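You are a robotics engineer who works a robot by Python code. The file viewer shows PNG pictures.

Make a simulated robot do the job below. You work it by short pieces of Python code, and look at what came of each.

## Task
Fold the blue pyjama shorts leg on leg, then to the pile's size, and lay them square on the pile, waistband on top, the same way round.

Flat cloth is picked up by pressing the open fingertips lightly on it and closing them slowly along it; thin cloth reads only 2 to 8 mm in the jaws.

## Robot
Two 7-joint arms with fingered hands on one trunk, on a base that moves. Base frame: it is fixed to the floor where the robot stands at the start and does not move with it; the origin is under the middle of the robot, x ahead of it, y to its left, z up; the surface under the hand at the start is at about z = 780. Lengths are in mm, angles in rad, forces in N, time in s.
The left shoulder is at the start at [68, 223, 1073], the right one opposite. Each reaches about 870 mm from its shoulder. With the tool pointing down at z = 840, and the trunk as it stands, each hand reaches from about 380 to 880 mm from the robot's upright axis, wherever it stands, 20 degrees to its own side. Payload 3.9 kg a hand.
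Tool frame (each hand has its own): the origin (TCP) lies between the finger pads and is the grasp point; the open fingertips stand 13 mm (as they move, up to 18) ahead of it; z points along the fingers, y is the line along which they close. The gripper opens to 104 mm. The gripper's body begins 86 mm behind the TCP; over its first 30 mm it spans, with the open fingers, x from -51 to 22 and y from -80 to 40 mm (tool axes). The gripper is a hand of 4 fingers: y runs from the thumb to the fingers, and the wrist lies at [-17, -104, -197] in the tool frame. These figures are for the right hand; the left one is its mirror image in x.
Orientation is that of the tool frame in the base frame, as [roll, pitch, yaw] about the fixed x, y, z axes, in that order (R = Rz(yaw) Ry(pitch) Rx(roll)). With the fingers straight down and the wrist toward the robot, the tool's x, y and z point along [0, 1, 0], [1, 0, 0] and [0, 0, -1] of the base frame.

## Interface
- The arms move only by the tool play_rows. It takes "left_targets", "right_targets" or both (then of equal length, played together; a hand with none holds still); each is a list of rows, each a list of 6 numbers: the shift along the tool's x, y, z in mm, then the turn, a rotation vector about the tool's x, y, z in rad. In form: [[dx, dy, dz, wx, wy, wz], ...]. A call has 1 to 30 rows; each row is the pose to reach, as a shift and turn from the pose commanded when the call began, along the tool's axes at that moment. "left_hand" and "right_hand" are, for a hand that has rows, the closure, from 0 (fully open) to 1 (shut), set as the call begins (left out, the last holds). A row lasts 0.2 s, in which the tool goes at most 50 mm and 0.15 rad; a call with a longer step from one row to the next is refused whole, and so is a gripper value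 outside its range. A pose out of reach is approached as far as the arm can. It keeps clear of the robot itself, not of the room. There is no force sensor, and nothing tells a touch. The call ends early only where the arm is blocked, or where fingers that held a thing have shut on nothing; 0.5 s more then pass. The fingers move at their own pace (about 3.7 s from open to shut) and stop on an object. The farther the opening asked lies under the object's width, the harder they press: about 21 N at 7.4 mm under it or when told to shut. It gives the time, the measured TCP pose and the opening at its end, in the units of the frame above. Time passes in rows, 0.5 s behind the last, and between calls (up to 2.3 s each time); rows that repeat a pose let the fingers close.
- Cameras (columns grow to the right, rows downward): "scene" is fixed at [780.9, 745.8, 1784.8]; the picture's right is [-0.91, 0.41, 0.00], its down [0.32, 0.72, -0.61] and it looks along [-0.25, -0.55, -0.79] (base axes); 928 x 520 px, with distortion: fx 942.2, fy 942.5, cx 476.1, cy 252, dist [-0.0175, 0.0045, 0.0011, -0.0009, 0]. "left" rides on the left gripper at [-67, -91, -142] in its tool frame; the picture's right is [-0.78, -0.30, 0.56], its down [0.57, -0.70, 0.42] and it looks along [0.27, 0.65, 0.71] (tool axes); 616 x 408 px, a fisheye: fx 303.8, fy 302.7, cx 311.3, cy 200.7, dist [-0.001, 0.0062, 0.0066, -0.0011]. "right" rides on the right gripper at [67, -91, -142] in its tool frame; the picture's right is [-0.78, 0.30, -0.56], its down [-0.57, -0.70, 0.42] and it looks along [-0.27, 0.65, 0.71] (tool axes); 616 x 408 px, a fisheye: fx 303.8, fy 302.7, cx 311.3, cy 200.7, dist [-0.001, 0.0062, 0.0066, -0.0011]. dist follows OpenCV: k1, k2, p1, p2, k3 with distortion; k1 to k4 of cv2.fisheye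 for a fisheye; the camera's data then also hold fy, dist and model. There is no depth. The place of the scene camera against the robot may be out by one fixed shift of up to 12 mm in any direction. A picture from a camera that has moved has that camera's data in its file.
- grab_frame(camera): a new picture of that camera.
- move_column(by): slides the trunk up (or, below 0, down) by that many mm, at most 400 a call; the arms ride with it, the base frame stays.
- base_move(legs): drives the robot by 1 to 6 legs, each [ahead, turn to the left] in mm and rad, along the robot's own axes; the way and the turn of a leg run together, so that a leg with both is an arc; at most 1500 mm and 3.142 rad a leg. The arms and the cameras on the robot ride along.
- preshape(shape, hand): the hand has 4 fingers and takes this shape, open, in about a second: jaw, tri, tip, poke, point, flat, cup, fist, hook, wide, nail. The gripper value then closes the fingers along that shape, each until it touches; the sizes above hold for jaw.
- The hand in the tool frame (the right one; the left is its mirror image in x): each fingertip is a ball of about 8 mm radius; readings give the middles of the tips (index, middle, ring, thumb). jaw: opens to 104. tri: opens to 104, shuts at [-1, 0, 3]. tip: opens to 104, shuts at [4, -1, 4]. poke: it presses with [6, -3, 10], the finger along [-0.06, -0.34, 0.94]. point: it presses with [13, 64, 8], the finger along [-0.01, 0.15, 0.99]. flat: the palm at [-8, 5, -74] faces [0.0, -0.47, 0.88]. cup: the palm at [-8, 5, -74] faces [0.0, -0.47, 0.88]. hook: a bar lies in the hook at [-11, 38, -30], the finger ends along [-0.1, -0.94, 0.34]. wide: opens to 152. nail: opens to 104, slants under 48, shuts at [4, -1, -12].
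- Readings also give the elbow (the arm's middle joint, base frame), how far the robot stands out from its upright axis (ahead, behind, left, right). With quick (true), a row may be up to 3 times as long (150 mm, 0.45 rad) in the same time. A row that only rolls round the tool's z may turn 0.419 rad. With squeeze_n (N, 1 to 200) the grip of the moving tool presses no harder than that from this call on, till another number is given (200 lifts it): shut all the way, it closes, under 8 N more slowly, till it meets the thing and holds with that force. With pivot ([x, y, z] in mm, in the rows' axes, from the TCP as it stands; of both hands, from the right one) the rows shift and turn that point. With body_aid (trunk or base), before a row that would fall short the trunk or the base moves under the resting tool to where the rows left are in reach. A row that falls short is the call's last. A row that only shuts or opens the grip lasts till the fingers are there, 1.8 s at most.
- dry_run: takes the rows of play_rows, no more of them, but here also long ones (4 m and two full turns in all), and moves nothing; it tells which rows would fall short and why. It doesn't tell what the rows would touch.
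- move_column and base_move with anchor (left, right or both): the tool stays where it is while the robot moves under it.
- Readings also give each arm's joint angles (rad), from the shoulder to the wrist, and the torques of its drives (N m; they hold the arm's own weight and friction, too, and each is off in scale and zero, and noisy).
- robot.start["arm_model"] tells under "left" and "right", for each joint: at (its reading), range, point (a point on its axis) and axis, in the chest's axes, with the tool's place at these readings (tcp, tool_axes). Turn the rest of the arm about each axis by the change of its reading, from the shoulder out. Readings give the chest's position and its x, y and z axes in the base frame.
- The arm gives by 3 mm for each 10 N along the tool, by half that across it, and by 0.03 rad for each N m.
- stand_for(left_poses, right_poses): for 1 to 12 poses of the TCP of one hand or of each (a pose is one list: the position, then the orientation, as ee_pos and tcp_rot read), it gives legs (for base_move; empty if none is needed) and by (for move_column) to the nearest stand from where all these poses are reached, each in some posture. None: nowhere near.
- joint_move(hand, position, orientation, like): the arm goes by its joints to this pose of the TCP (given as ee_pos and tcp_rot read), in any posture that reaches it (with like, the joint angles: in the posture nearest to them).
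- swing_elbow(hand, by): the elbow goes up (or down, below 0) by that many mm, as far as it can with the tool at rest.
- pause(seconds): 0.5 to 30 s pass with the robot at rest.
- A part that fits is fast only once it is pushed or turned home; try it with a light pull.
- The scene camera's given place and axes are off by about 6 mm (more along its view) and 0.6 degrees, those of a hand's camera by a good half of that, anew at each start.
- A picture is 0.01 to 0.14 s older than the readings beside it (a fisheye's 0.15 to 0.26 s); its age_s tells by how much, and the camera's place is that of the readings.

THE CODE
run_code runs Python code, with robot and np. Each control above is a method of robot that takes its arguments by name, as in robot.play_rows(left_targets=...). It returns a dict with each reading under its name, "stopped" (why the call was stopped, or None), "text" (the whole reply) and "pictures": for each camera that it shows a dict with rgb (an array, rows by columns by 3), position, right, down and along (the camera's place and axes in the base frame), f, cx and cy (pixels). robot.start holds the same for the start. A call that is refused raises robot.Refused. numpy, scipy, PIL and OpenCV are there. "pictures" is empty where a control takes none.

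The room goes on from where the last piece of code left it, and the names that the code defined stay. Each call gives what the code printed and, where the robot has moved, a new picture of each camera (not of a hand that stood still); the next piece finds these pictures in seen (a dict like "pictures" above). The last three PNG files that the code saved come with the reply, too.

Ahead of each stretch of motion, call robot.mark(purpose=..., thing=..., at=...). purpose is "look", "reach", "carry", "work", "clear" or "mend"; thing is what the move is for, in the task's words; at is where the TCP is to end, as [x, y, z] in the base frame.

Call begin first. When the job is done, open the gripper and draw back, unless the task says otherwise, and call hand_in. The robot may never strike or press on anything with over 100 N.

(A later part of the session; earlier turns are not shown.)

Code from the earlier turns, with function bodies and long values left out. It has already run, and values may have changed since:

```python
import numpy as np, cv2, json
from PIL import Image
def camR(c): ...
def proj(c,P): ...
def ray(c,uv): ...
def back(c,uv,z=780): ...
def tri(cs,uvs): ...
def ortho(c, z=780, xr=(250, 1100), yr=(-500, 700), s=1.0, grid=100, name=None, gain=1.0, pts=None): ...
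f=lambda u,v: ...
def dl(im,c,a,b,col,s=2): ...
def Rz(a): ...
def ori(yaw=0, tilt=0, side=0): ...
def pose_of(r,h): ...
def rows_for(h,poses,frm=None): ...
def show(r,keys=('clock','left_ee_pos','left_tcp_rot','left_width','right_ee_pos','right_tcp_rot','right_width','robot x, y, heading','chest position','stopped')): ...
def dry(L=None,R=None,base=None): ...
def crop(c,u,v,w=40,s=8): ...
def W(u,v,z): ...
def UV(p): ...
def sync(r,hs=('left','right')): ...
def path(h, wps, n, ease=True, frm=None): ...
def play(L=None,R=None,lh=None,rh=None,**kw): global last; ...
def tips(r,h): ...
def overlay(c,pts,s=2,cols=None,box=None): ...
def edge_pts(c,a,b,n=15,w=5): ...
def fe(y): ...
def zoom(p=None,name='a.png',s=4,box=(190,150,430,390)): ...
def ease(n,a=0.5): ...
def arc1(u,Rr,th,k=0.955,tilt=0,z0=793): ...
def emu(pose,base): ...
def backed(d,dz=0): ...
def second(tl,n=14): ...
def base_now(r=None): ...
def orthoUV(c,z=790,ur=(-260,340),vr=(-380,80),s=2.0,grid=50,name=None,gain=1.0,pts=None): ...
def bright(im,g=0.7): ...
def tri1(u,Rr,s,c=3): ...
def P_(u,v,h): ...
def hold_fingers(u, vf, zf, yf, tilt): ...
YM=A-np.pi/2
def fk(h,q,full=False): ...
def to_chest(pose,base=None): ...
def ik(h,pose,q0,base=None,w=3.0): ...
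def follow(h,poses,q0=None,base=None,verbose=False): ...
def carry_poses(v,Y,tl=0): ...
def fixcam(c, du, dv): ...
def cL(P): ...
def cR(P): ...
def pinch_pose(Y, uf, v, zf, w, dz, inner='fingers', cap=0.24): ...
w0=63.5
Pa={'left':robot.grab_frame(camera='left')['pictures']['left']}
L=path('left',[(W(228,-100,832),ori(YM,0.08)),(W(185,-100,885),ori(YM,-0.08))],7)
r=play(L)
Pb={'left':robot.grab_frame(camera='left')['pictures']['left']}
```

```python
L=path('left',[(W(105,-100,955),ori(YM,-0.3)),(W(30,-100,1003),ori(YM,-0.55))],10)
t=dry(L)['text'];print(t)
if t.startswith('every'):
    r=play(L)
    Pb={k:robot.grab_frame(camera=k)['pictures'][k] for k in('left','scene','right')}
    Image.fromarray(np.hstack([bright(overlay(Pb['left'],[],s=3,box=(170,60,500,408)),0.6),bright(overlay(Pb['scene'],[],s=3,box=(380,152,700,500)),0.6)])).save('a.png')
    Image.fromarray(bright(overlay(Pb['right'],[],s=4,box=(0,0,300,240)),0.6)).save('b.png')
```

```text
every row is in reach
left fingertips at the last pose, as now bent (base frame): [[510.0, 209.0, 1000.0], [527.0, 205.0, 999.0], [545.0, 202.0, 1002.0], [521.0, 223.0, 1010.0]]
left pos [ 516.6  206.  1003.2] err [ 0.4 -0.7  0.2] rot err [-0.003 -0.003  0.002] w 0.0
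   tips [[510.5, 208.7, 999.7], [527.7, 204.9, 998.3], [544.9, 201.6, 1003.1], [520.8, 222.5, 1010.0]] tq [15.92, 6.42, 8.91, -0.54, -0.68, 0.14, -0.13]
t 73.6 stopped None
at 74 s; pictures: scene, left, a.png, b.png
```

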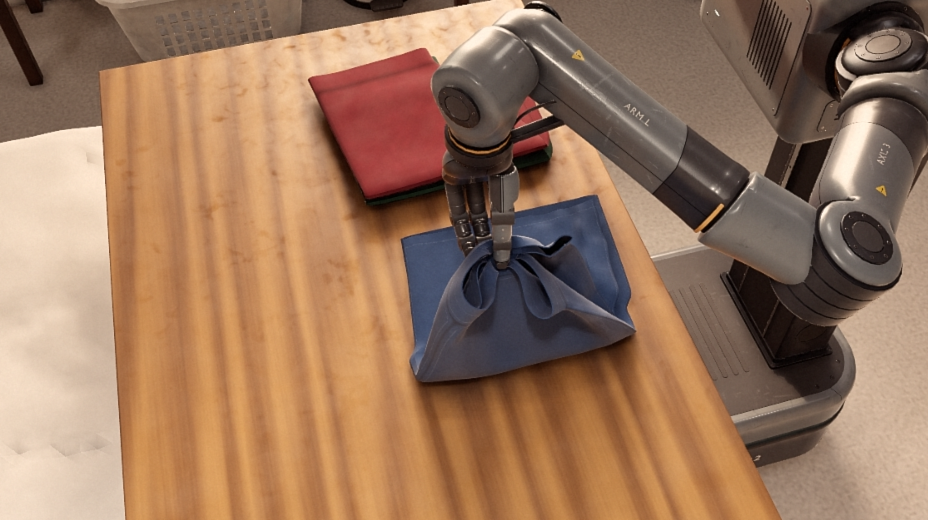

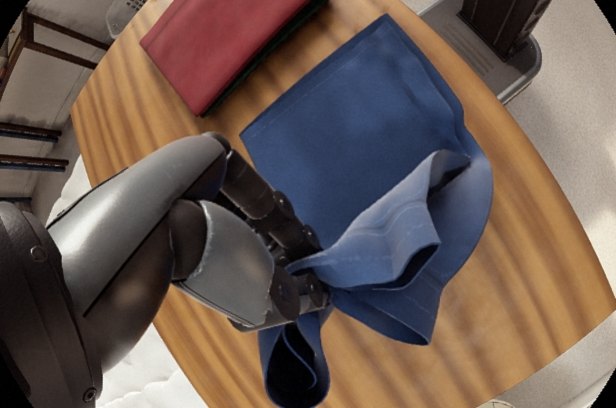

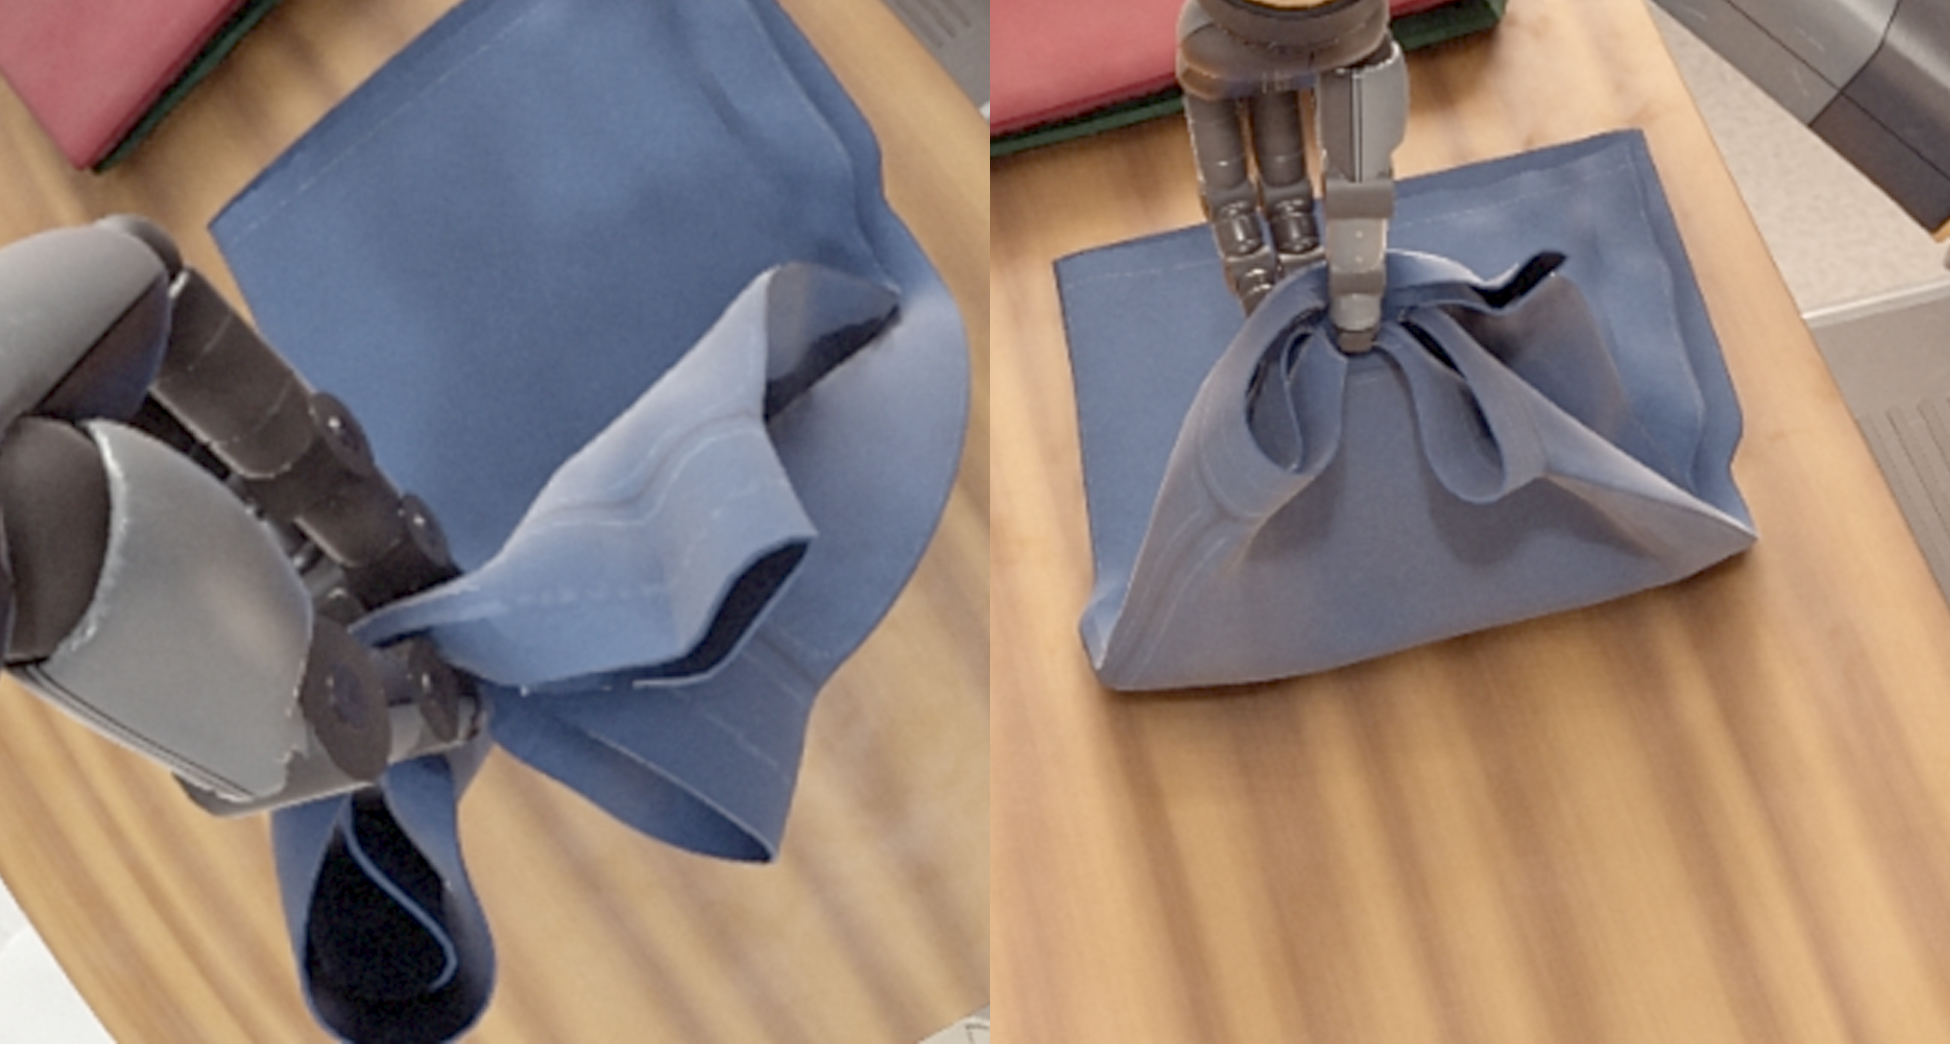

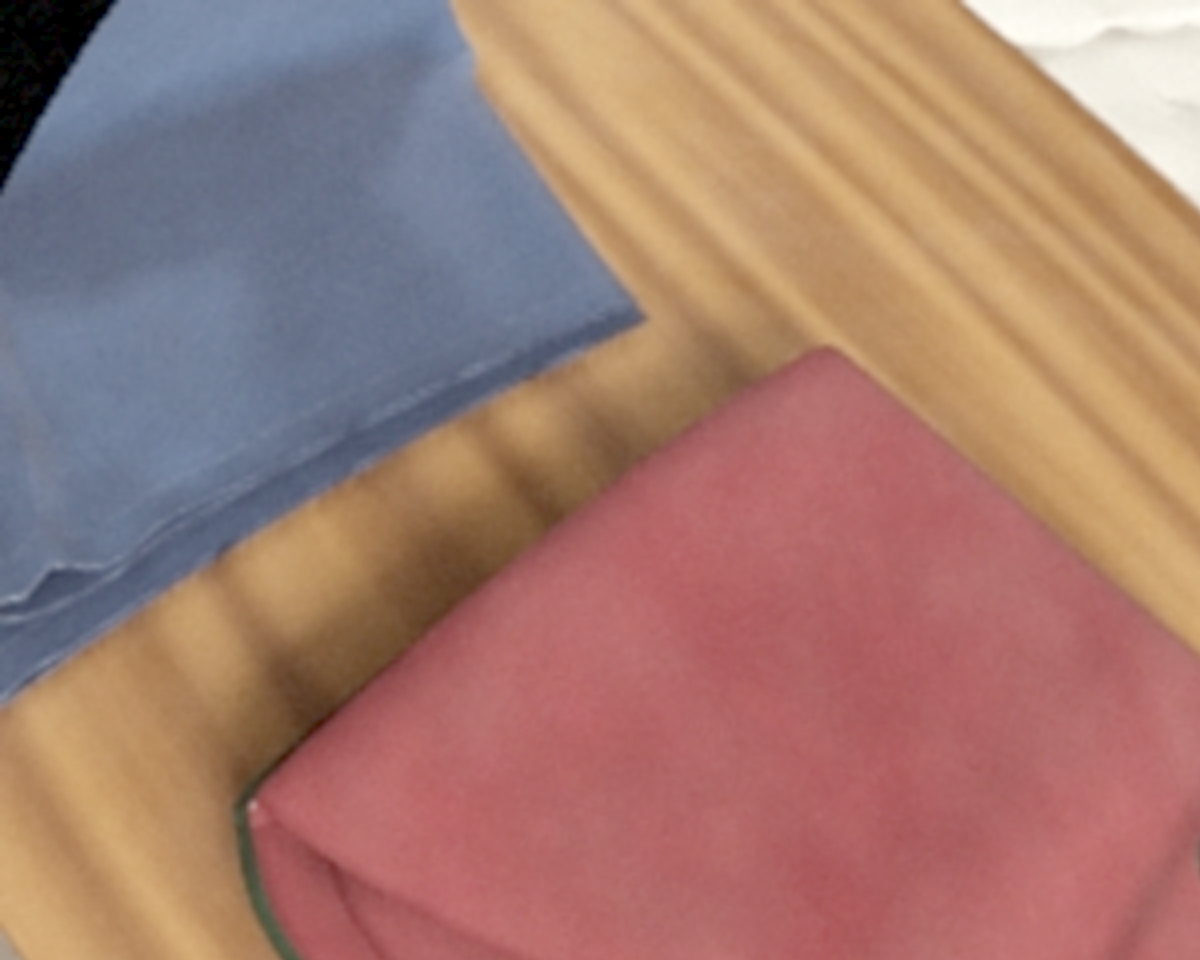

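```python
P12=Pb
def epi(c1,uv,zs):
    return np.array([back(c1,uv,z)[0] for z in zs])
zs=np.arange(790,1010,20)
cl=cL(P12); s=7; box=(400,200,660,400)
im=bright(overlay(P12['scene'],[],s=s),0.55)
for uv,col in(((426.7,150),(255,0,0)),((440,239),(0,255,0)),((428,346),(255,255,0)),((468,158),(0,255,255)),((426,199),(255,0,255))):
    E_=epi(cl,uv,zs); print(uv,[tuple(np.r_[UV(p),p[2]].round().astype(int).tolist()) for p in E_])
    for p in E_:
        q=((proj(P12['scene'],p)+.5)*s).astype(int); cv2.circle(im,tuple(map(int,q)),3,col,-1); cv2.putText(im,str(int(p[2])),(int(q[0])+4,int(q[1])),0,0.4,col,1)
Image.fromarray(im[box[1]*s:box[3]*s,box[0]*s:box[2]*s]).save('a.png')
```

```text
(426.7, 150) [(-5, -226, 790), (-3, -223, 810), (-1, -220, 830), (1, -217, 850), (3, -214, 870), (5, -211, 890), (7, -208, 910), (9, -205, 930), (11, -202, 950), (13, -198, 970), (15, -195, 990)]
(440, 239) [(95, -176, 790), (92, -176, 810), (89, -175, 830), (85, -175, 850), (82, -174, 870), (79, -174, 890), (76, -173, 910), (72, -173, 930), (69, -172, 950), (66, -172, 970), (63, -172, 990)]
(428, 346) [(212, -89, 790), (203, -93, 810), (194, -97, 830), (184, -101, 850), (175, -106, 870), (165, -110, 890), (156, -114, 910), (147, -118, 930), (137, -122, 950), (128, -126, 970), (118, -130, 990)]
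(468, 158) [(34, -264, 790), (34, -259, 810), (34, -254, 830), (34, -249, 850), (34, -243, 870), (34, -238, 890), (34, -233, 910), (33, -228, 930), (33, -223, 950), (33, -218, 970), (33, -213, 990)]
(426, 199) [(44, -189, 790), (43, -188, 810), (43, -187, 830), (42, -186, 850), (42, -185, 870), (41, -184, 890), (40, -182, 910), (40, -181, 930), (39, -180, 950), (39, -179, 970), (38, -178, 990)]
at 74 s; pictures: a.png
```

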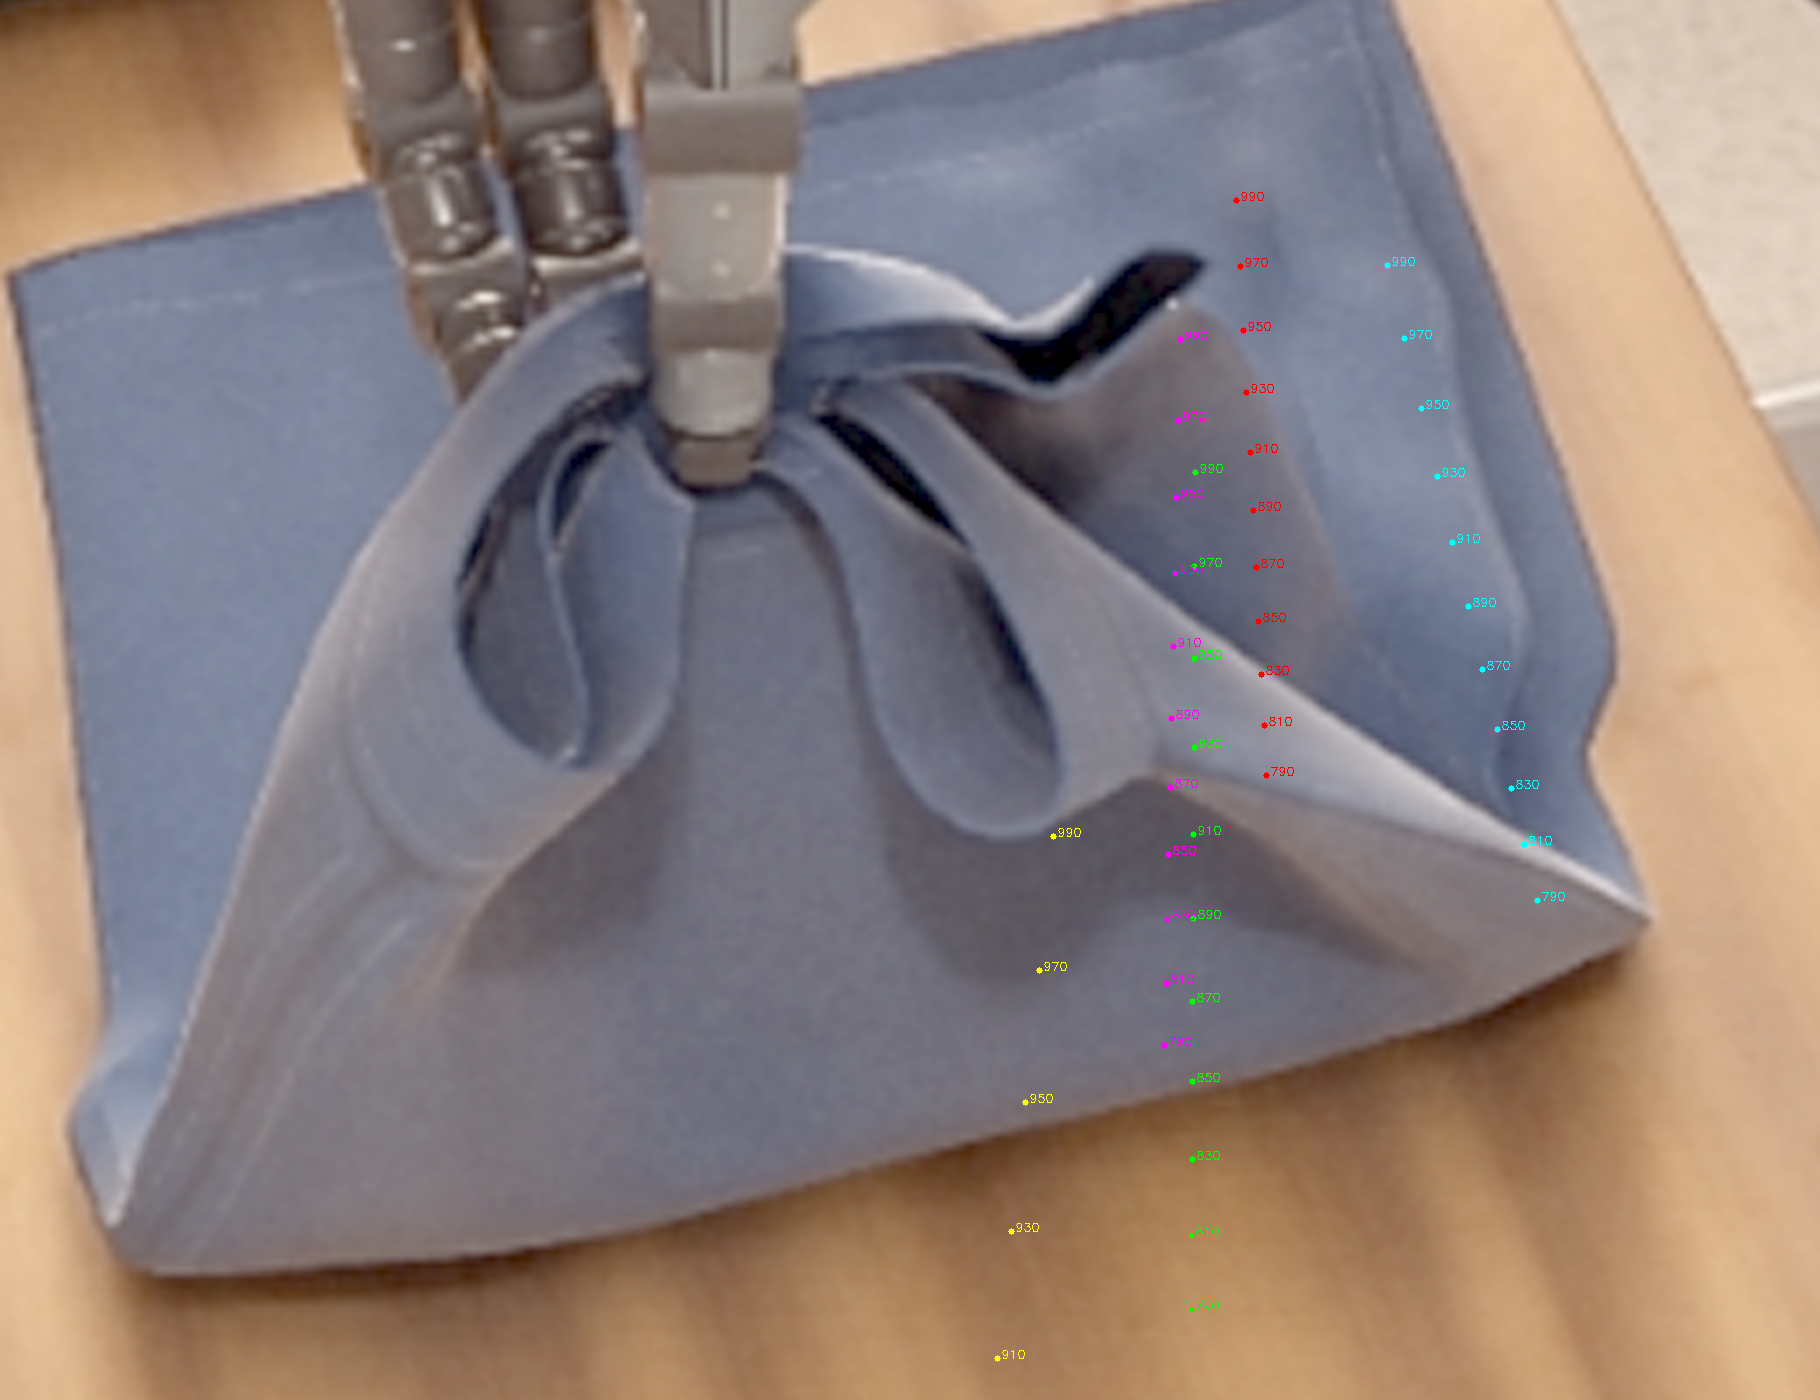

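```python
L=path('left',[(W(-35,-101,945),ori(YM,-0.72)),(W(-105,-102,878),ori(YM,-0.85))],11)
t=dry(L+[(W(-185,-103,820),ori(YM,-0.9))])['text'];print(t)
if t.startswith('every'):
    r=play(L)
    Pb={k:robot.grab_frame(camera=k)['pictures'][k] for k in('left','scene','right')}
    Image.fromarray(np.hstack([bright(overlay(Pb['left'],[],s=3,box=(170,60,500,408)),0.6),bright(overlay(Pb['scene'],[],s=3,box=(380,102,700,450)),0.6)])).save('a.png')
    orthoUV(Pb['scene'],z=800,name='c.png',gain=1.3,ur=(-330,150));
```

```text
every row is in reach
left fingertips at the last pose, as now bent (base frame): [[477.0, -3.0, 818.0], [495.0, -6.0, 816.0], [512.0, -11.0, 819.0], [487.0, 7.0, 832.0]]
left pos [495.6  73.2 877.6] err [ 0.3 -0.1 -0.4] rot err [-0.001 -0.007 -0.002] w 0.0
   tips [[489.7, 76.9, 874.8], [506.9, 73.5, 873.1], [523.9, 68.8, 877.5], [499.4, 86.9, 889.2]] tq [16.38, 4.66, 9.39, 1.03, -0.89, -0.12, -0.14]
t 77.3 stopped None
at 78 s; pictures: scene, left, a.png, c.png
```

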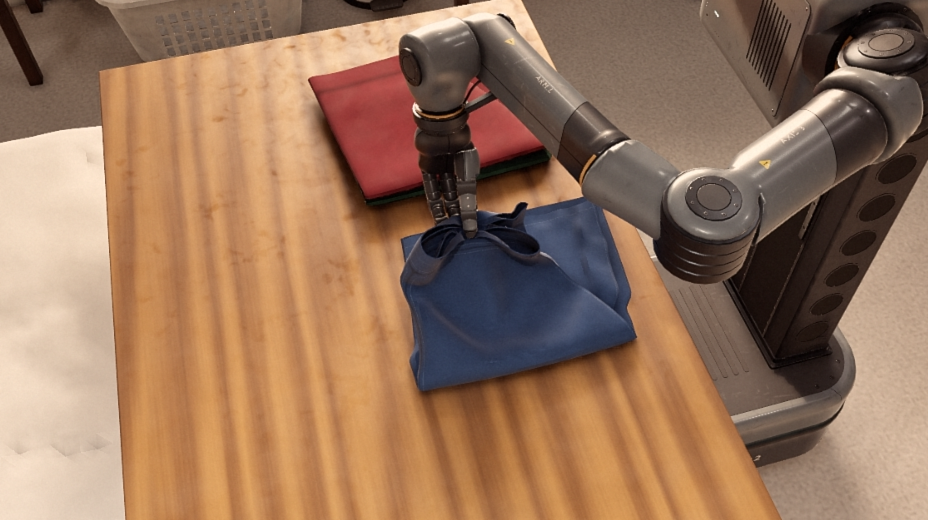

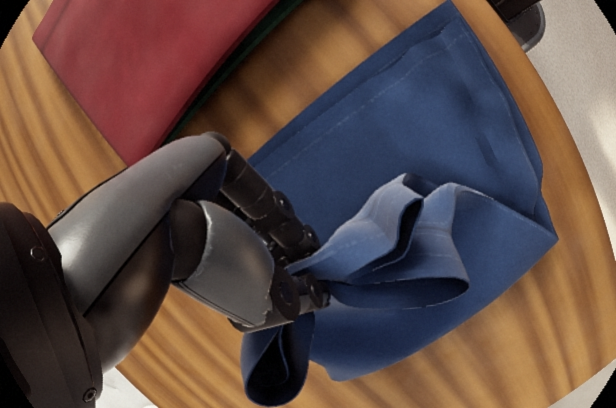

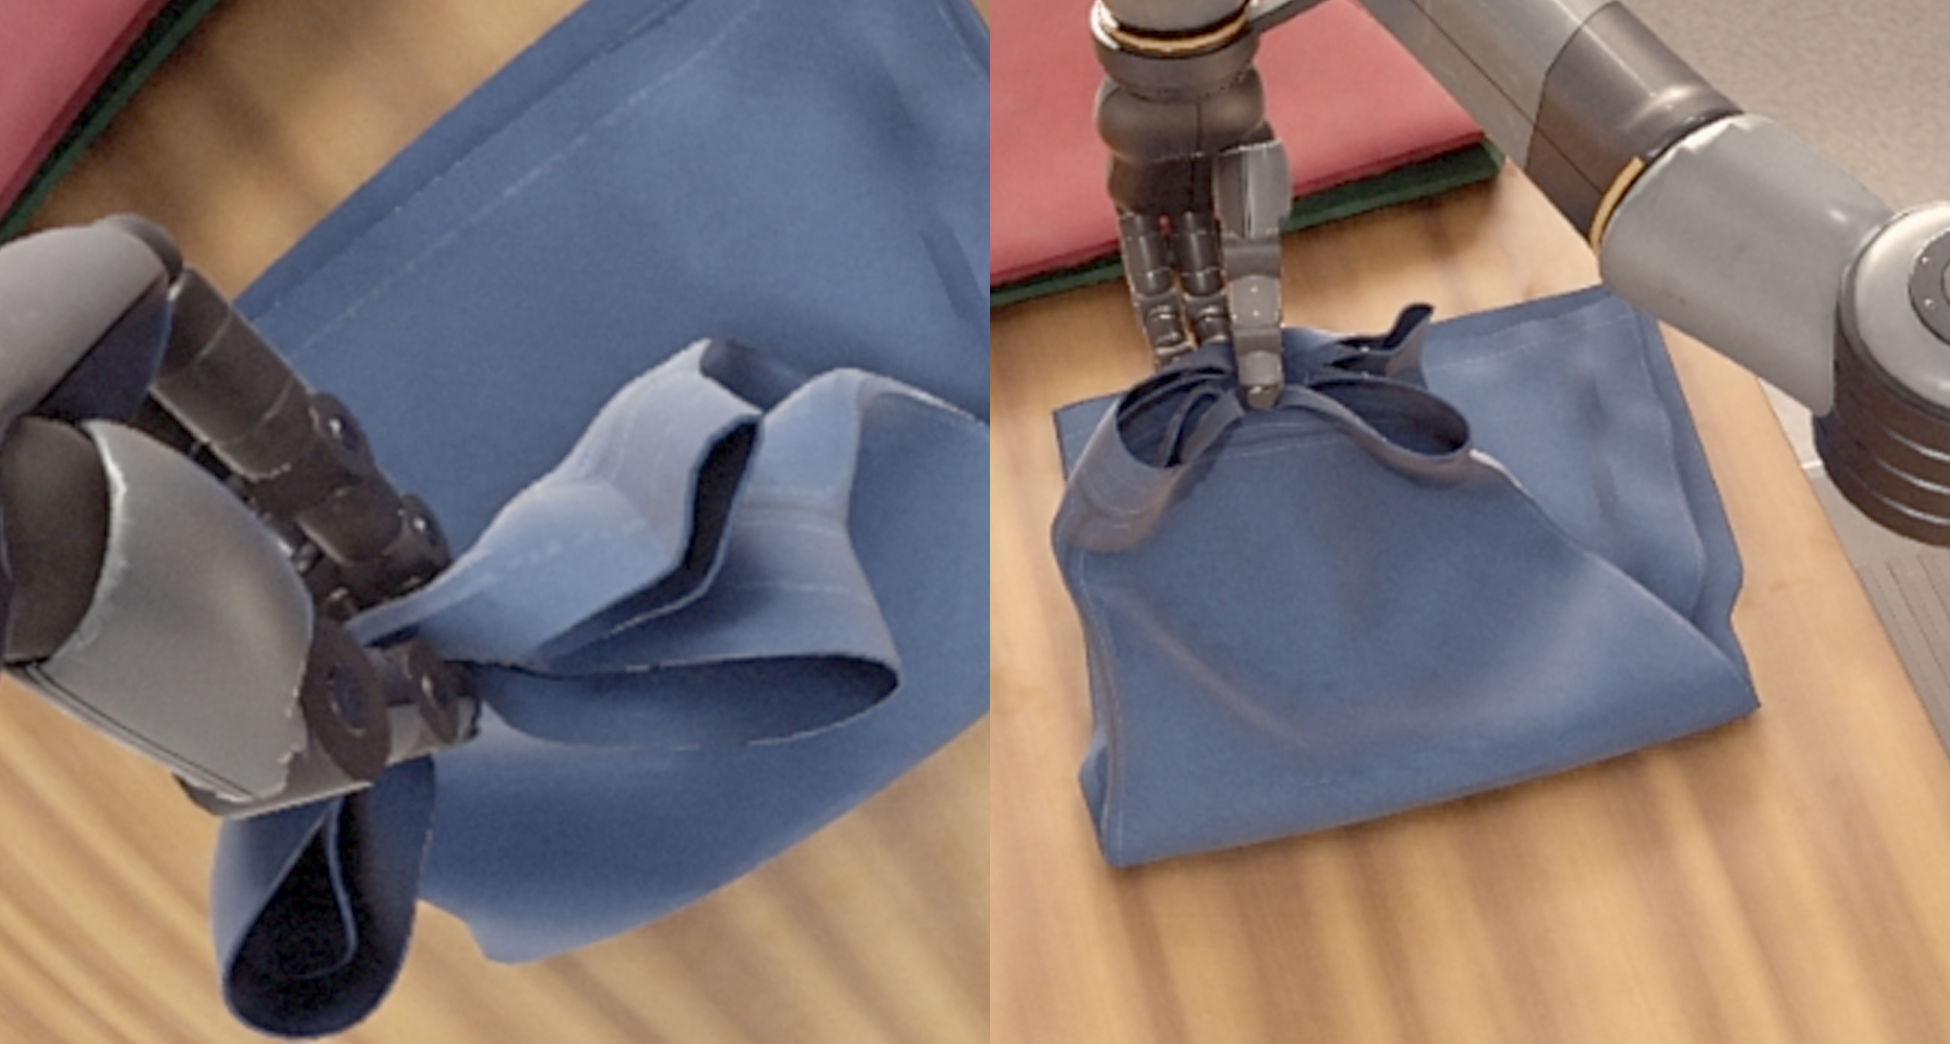

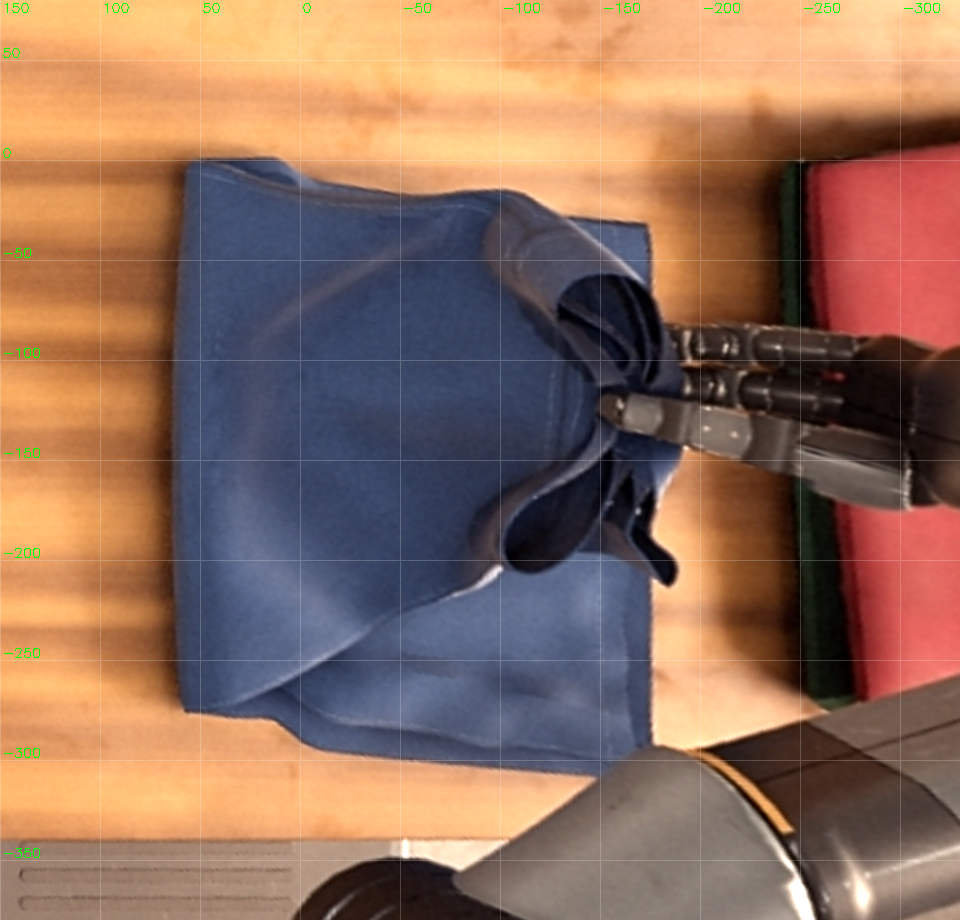

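```python
L=path('left',[(W(-150,-102,858),ori(YM,-0.88)),(W(-183,-102,824),ori(YM,-0.9))],8)
t=dry(L)['text'];print(t)
if t.startswith('every'):
    robot.mark(purpose="work",thing="fold the blue pyjama shorts to the pile's size",at=L[-1][0].round().tolist())
    r=play(L)
    Pb={k:robot.grab_frame(camera=k)['pictures'][k] for k in('left','scene','right')}
    Image.fromarray(np.hstack([bright(overlay(Pb['left'],[],s=3,box=(170,60,500,408)),0.6),bright(overlay(Pb['scene'],[],s=3,box=(380,102,700,450)),0.6)])).save('a.png')
    Image.fromarray(bright(overlay(Pb['right'],[],s=4,box=(0,0,300,240)),0.6)).save('b.png')
    orthoUV(Pb['scene'],z=800,name='c.png',gain=1.3,ur=(-330,150));
```

```text
every row is in reach
left fingertips at the last pose, as now bent (base frame): [[478.0, -1.0, 822.0], [496.0, -4.0, 820.0], [513.0, -9.0, 823.0], [489.0, 9.0, 836.0]]
left pos [484.5  -4.3 823.6] err [ 0.1 -0.4 -0.4] rot err [-0.005 -0.001 -0.001] w 0.0
   tips [[478.6, -0.5, 821.0], [495.8, -3.8, 819.2], [512.8, -8.7, 823.3], [488.3, 8.9, 835.8]] tq [16.88, 3.84, 9.15, 1.27, -1.01, -0.11, -0.03]
t 79.9 stopped None
at 80 s; pictures: scene, left, a.png, b.png, c.png
```

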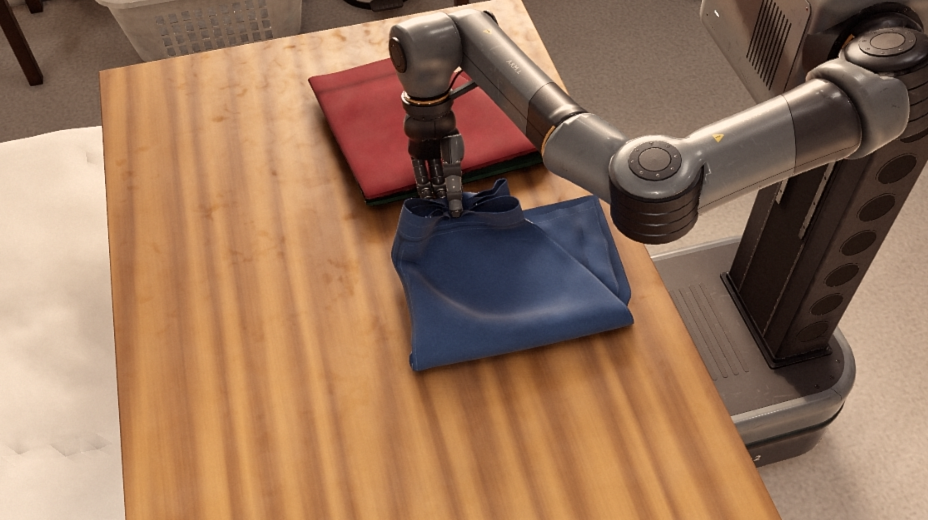

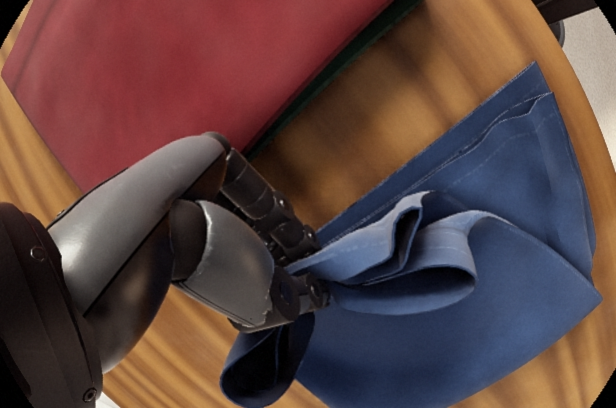

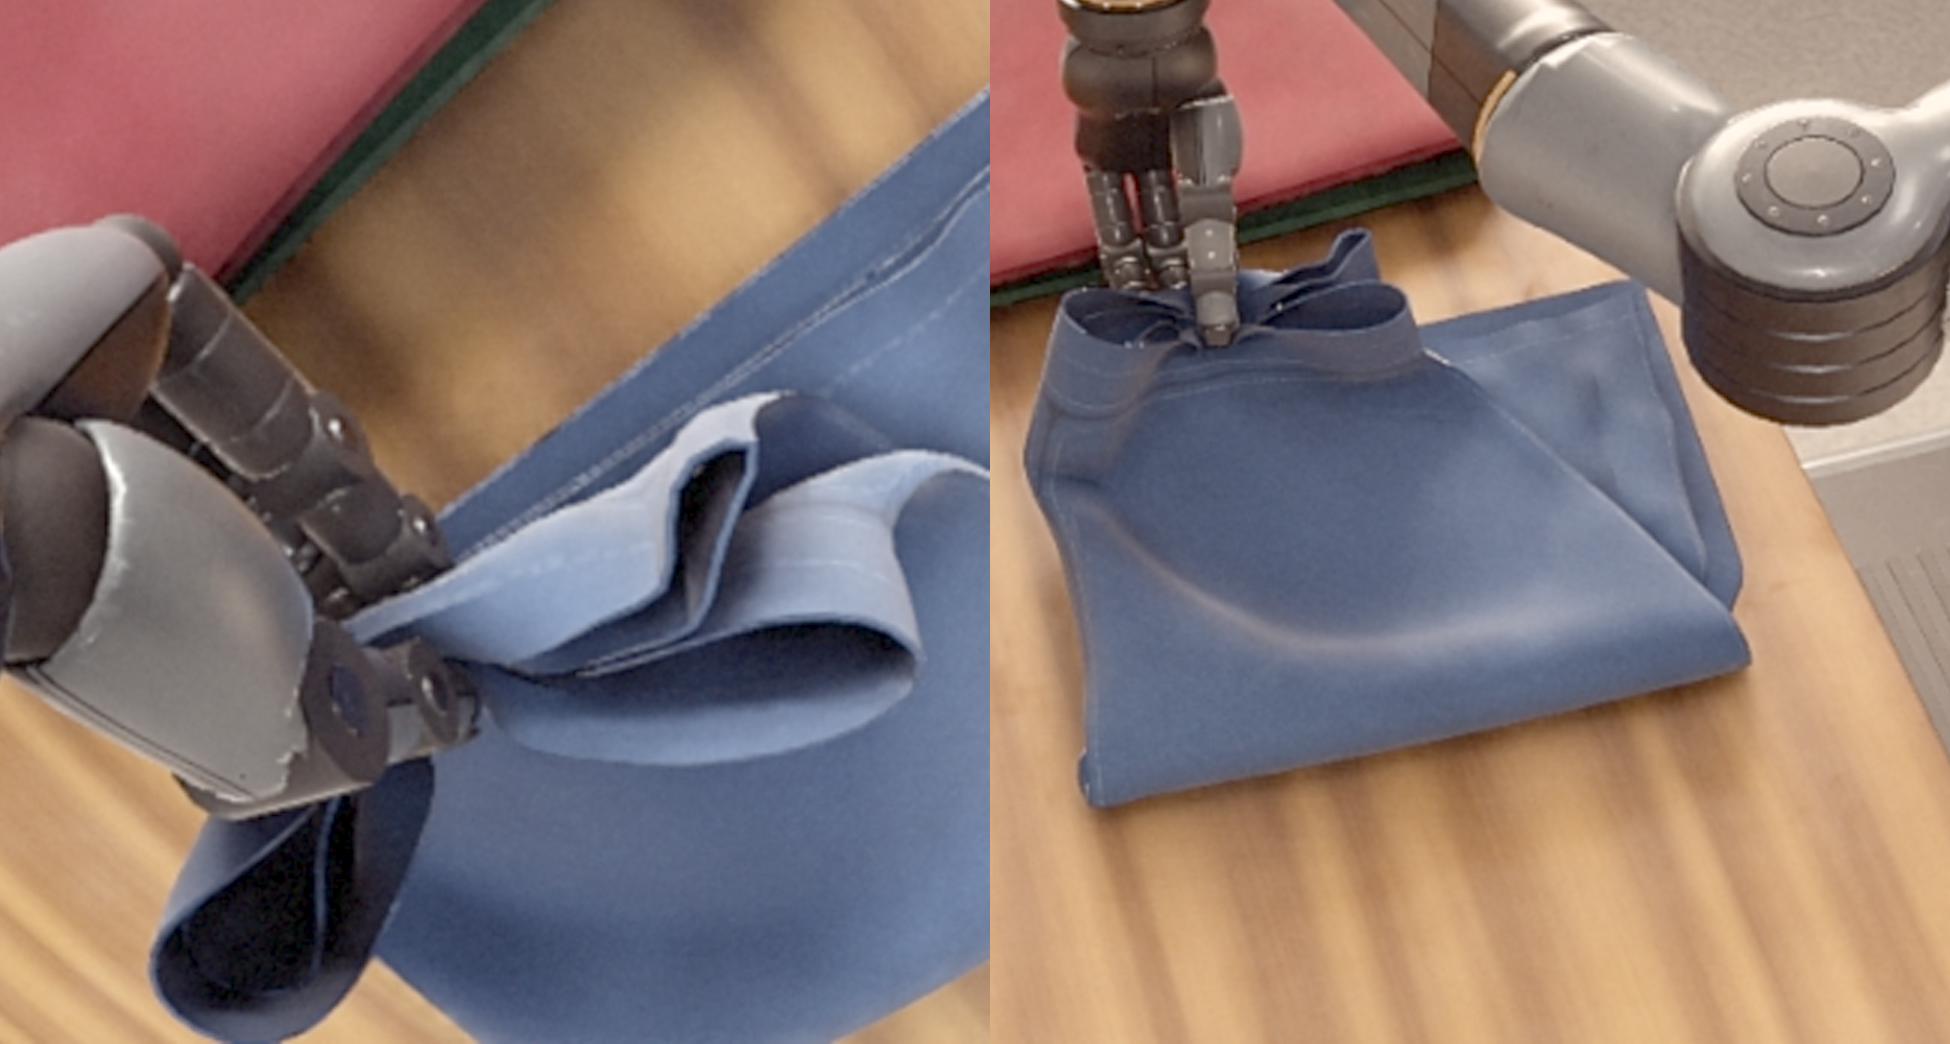

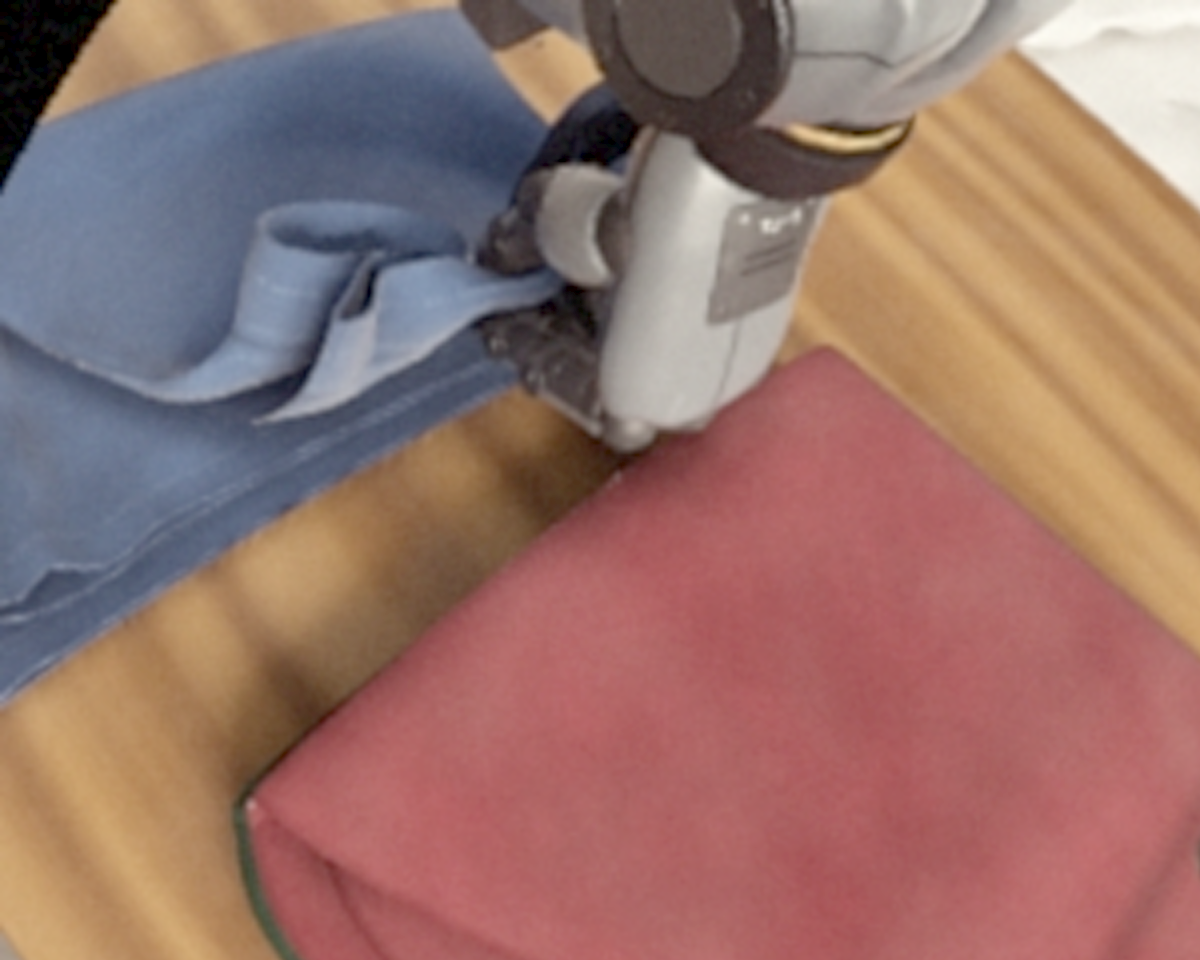

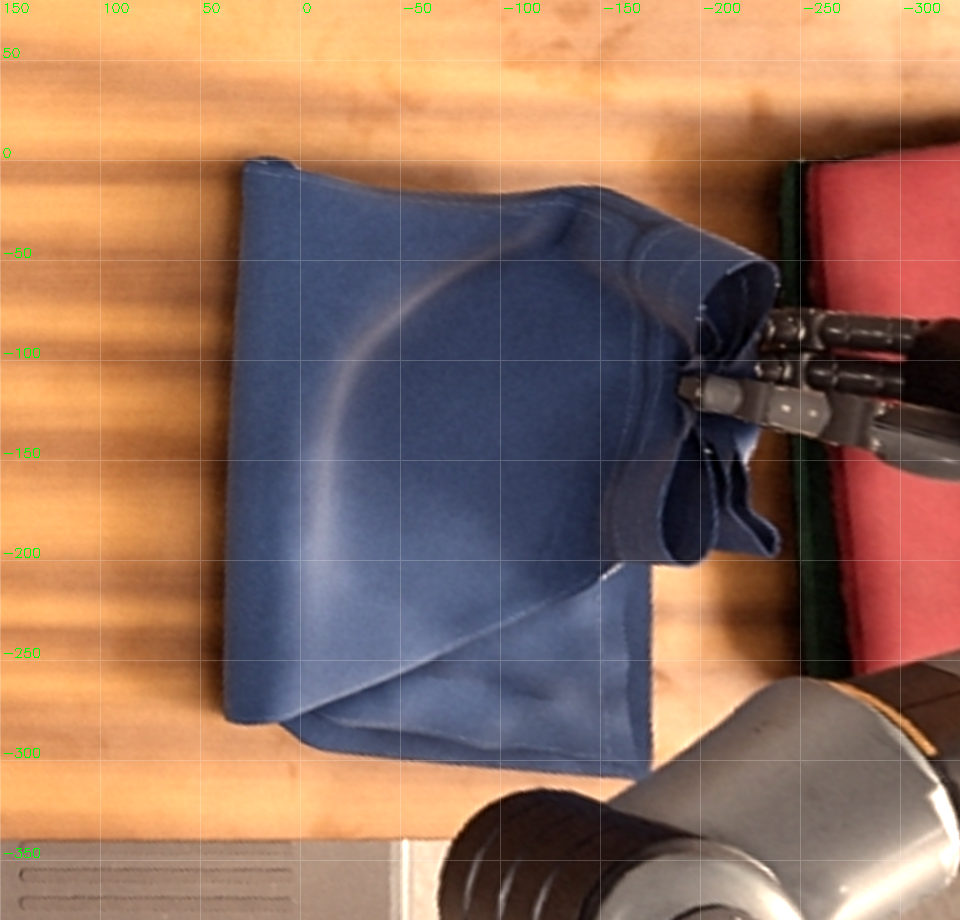

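```python
L=path('left',[(W(-203,-100,823),ori(YM,-0.8))],4)
L2=[]
for i,e in enumerate(ease(9)):
    L2.append((W(-203-32*e,-100,823+22*e),ori(YM,-0.8+0.35*e)))
L3=path('left',[(W(-245,-102,890),ori(YM,-0.35)),(W(-130,-160,935),ori(YM,-0.1)),(W(0,-228,880),ori(YM,0.07))],15,frm=L2[-1])
t=dry(L+L2+L3)['text'];print(t)
if t.startswith('every'):
    r=play(L)
    robot.mark(purpose="clear",thing="waistband of the blue pyjama shorts",at=L2[-1][0].round().tolist())
    r=play(L2,lh=0.25)
    Pb={k:robot.grab_frame(camera=k)['pictures'][k] for k in('left','scene','right')}
    Image.fromarray(np.hstack([bright(overlay(Pb['left'],[],s=3,box=(170,60,500,408)),0.6),bright(overlay(Pb['scene'],[],s=3,box=(380,102,700,450)),0.6)])).save('a.png')
    Image.fromarray(bright(overlay(Pb['right'],[],s=4,box=(0,0,300,240)),0.6)).save('b.png')
```

```text
every row is in reach
left fingertips at the last pose, as now bent (base frame): [[379.0, 196.0, 877.0], [396.0, 191.0, 876.0], [414.0, 190.0, 880.0], [390.0, 212.0, 876.0]]
left pos [484.  -24.1 822.7] err [ 0.4 -0.1 -0.3] rot err [-0.     0.     0.001] w 0.0
   tips [[478.0, -20.6, 819.8], [495.9, -23.3, 818.9], [512.3, -28.5, 822.4], [487.9, -9.8, 833.5]] tq [17.04, 3.74, 9.46, 1.82, -0.79, 0.06, -0.09]
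t 81.2 stopped None
left pos [479.4 -56.3 844.5] err [ 0.3 -0.6 -0.5] rot err [ 0.001  0.003 -0.004] w 80.5
   tips [[462.7, -94.1, 821.0], [483.9, -97.4, 820.3], [507.5, -102.1, 824.2], [486.2, -11.9, 863.5]] tq [17.21, 3.02, 9.2, 1.78, -0.68, 0.24, -0.06]
t 83.4 stopped None
at 83 s; pictures: scene, left, a.png, b.png
```

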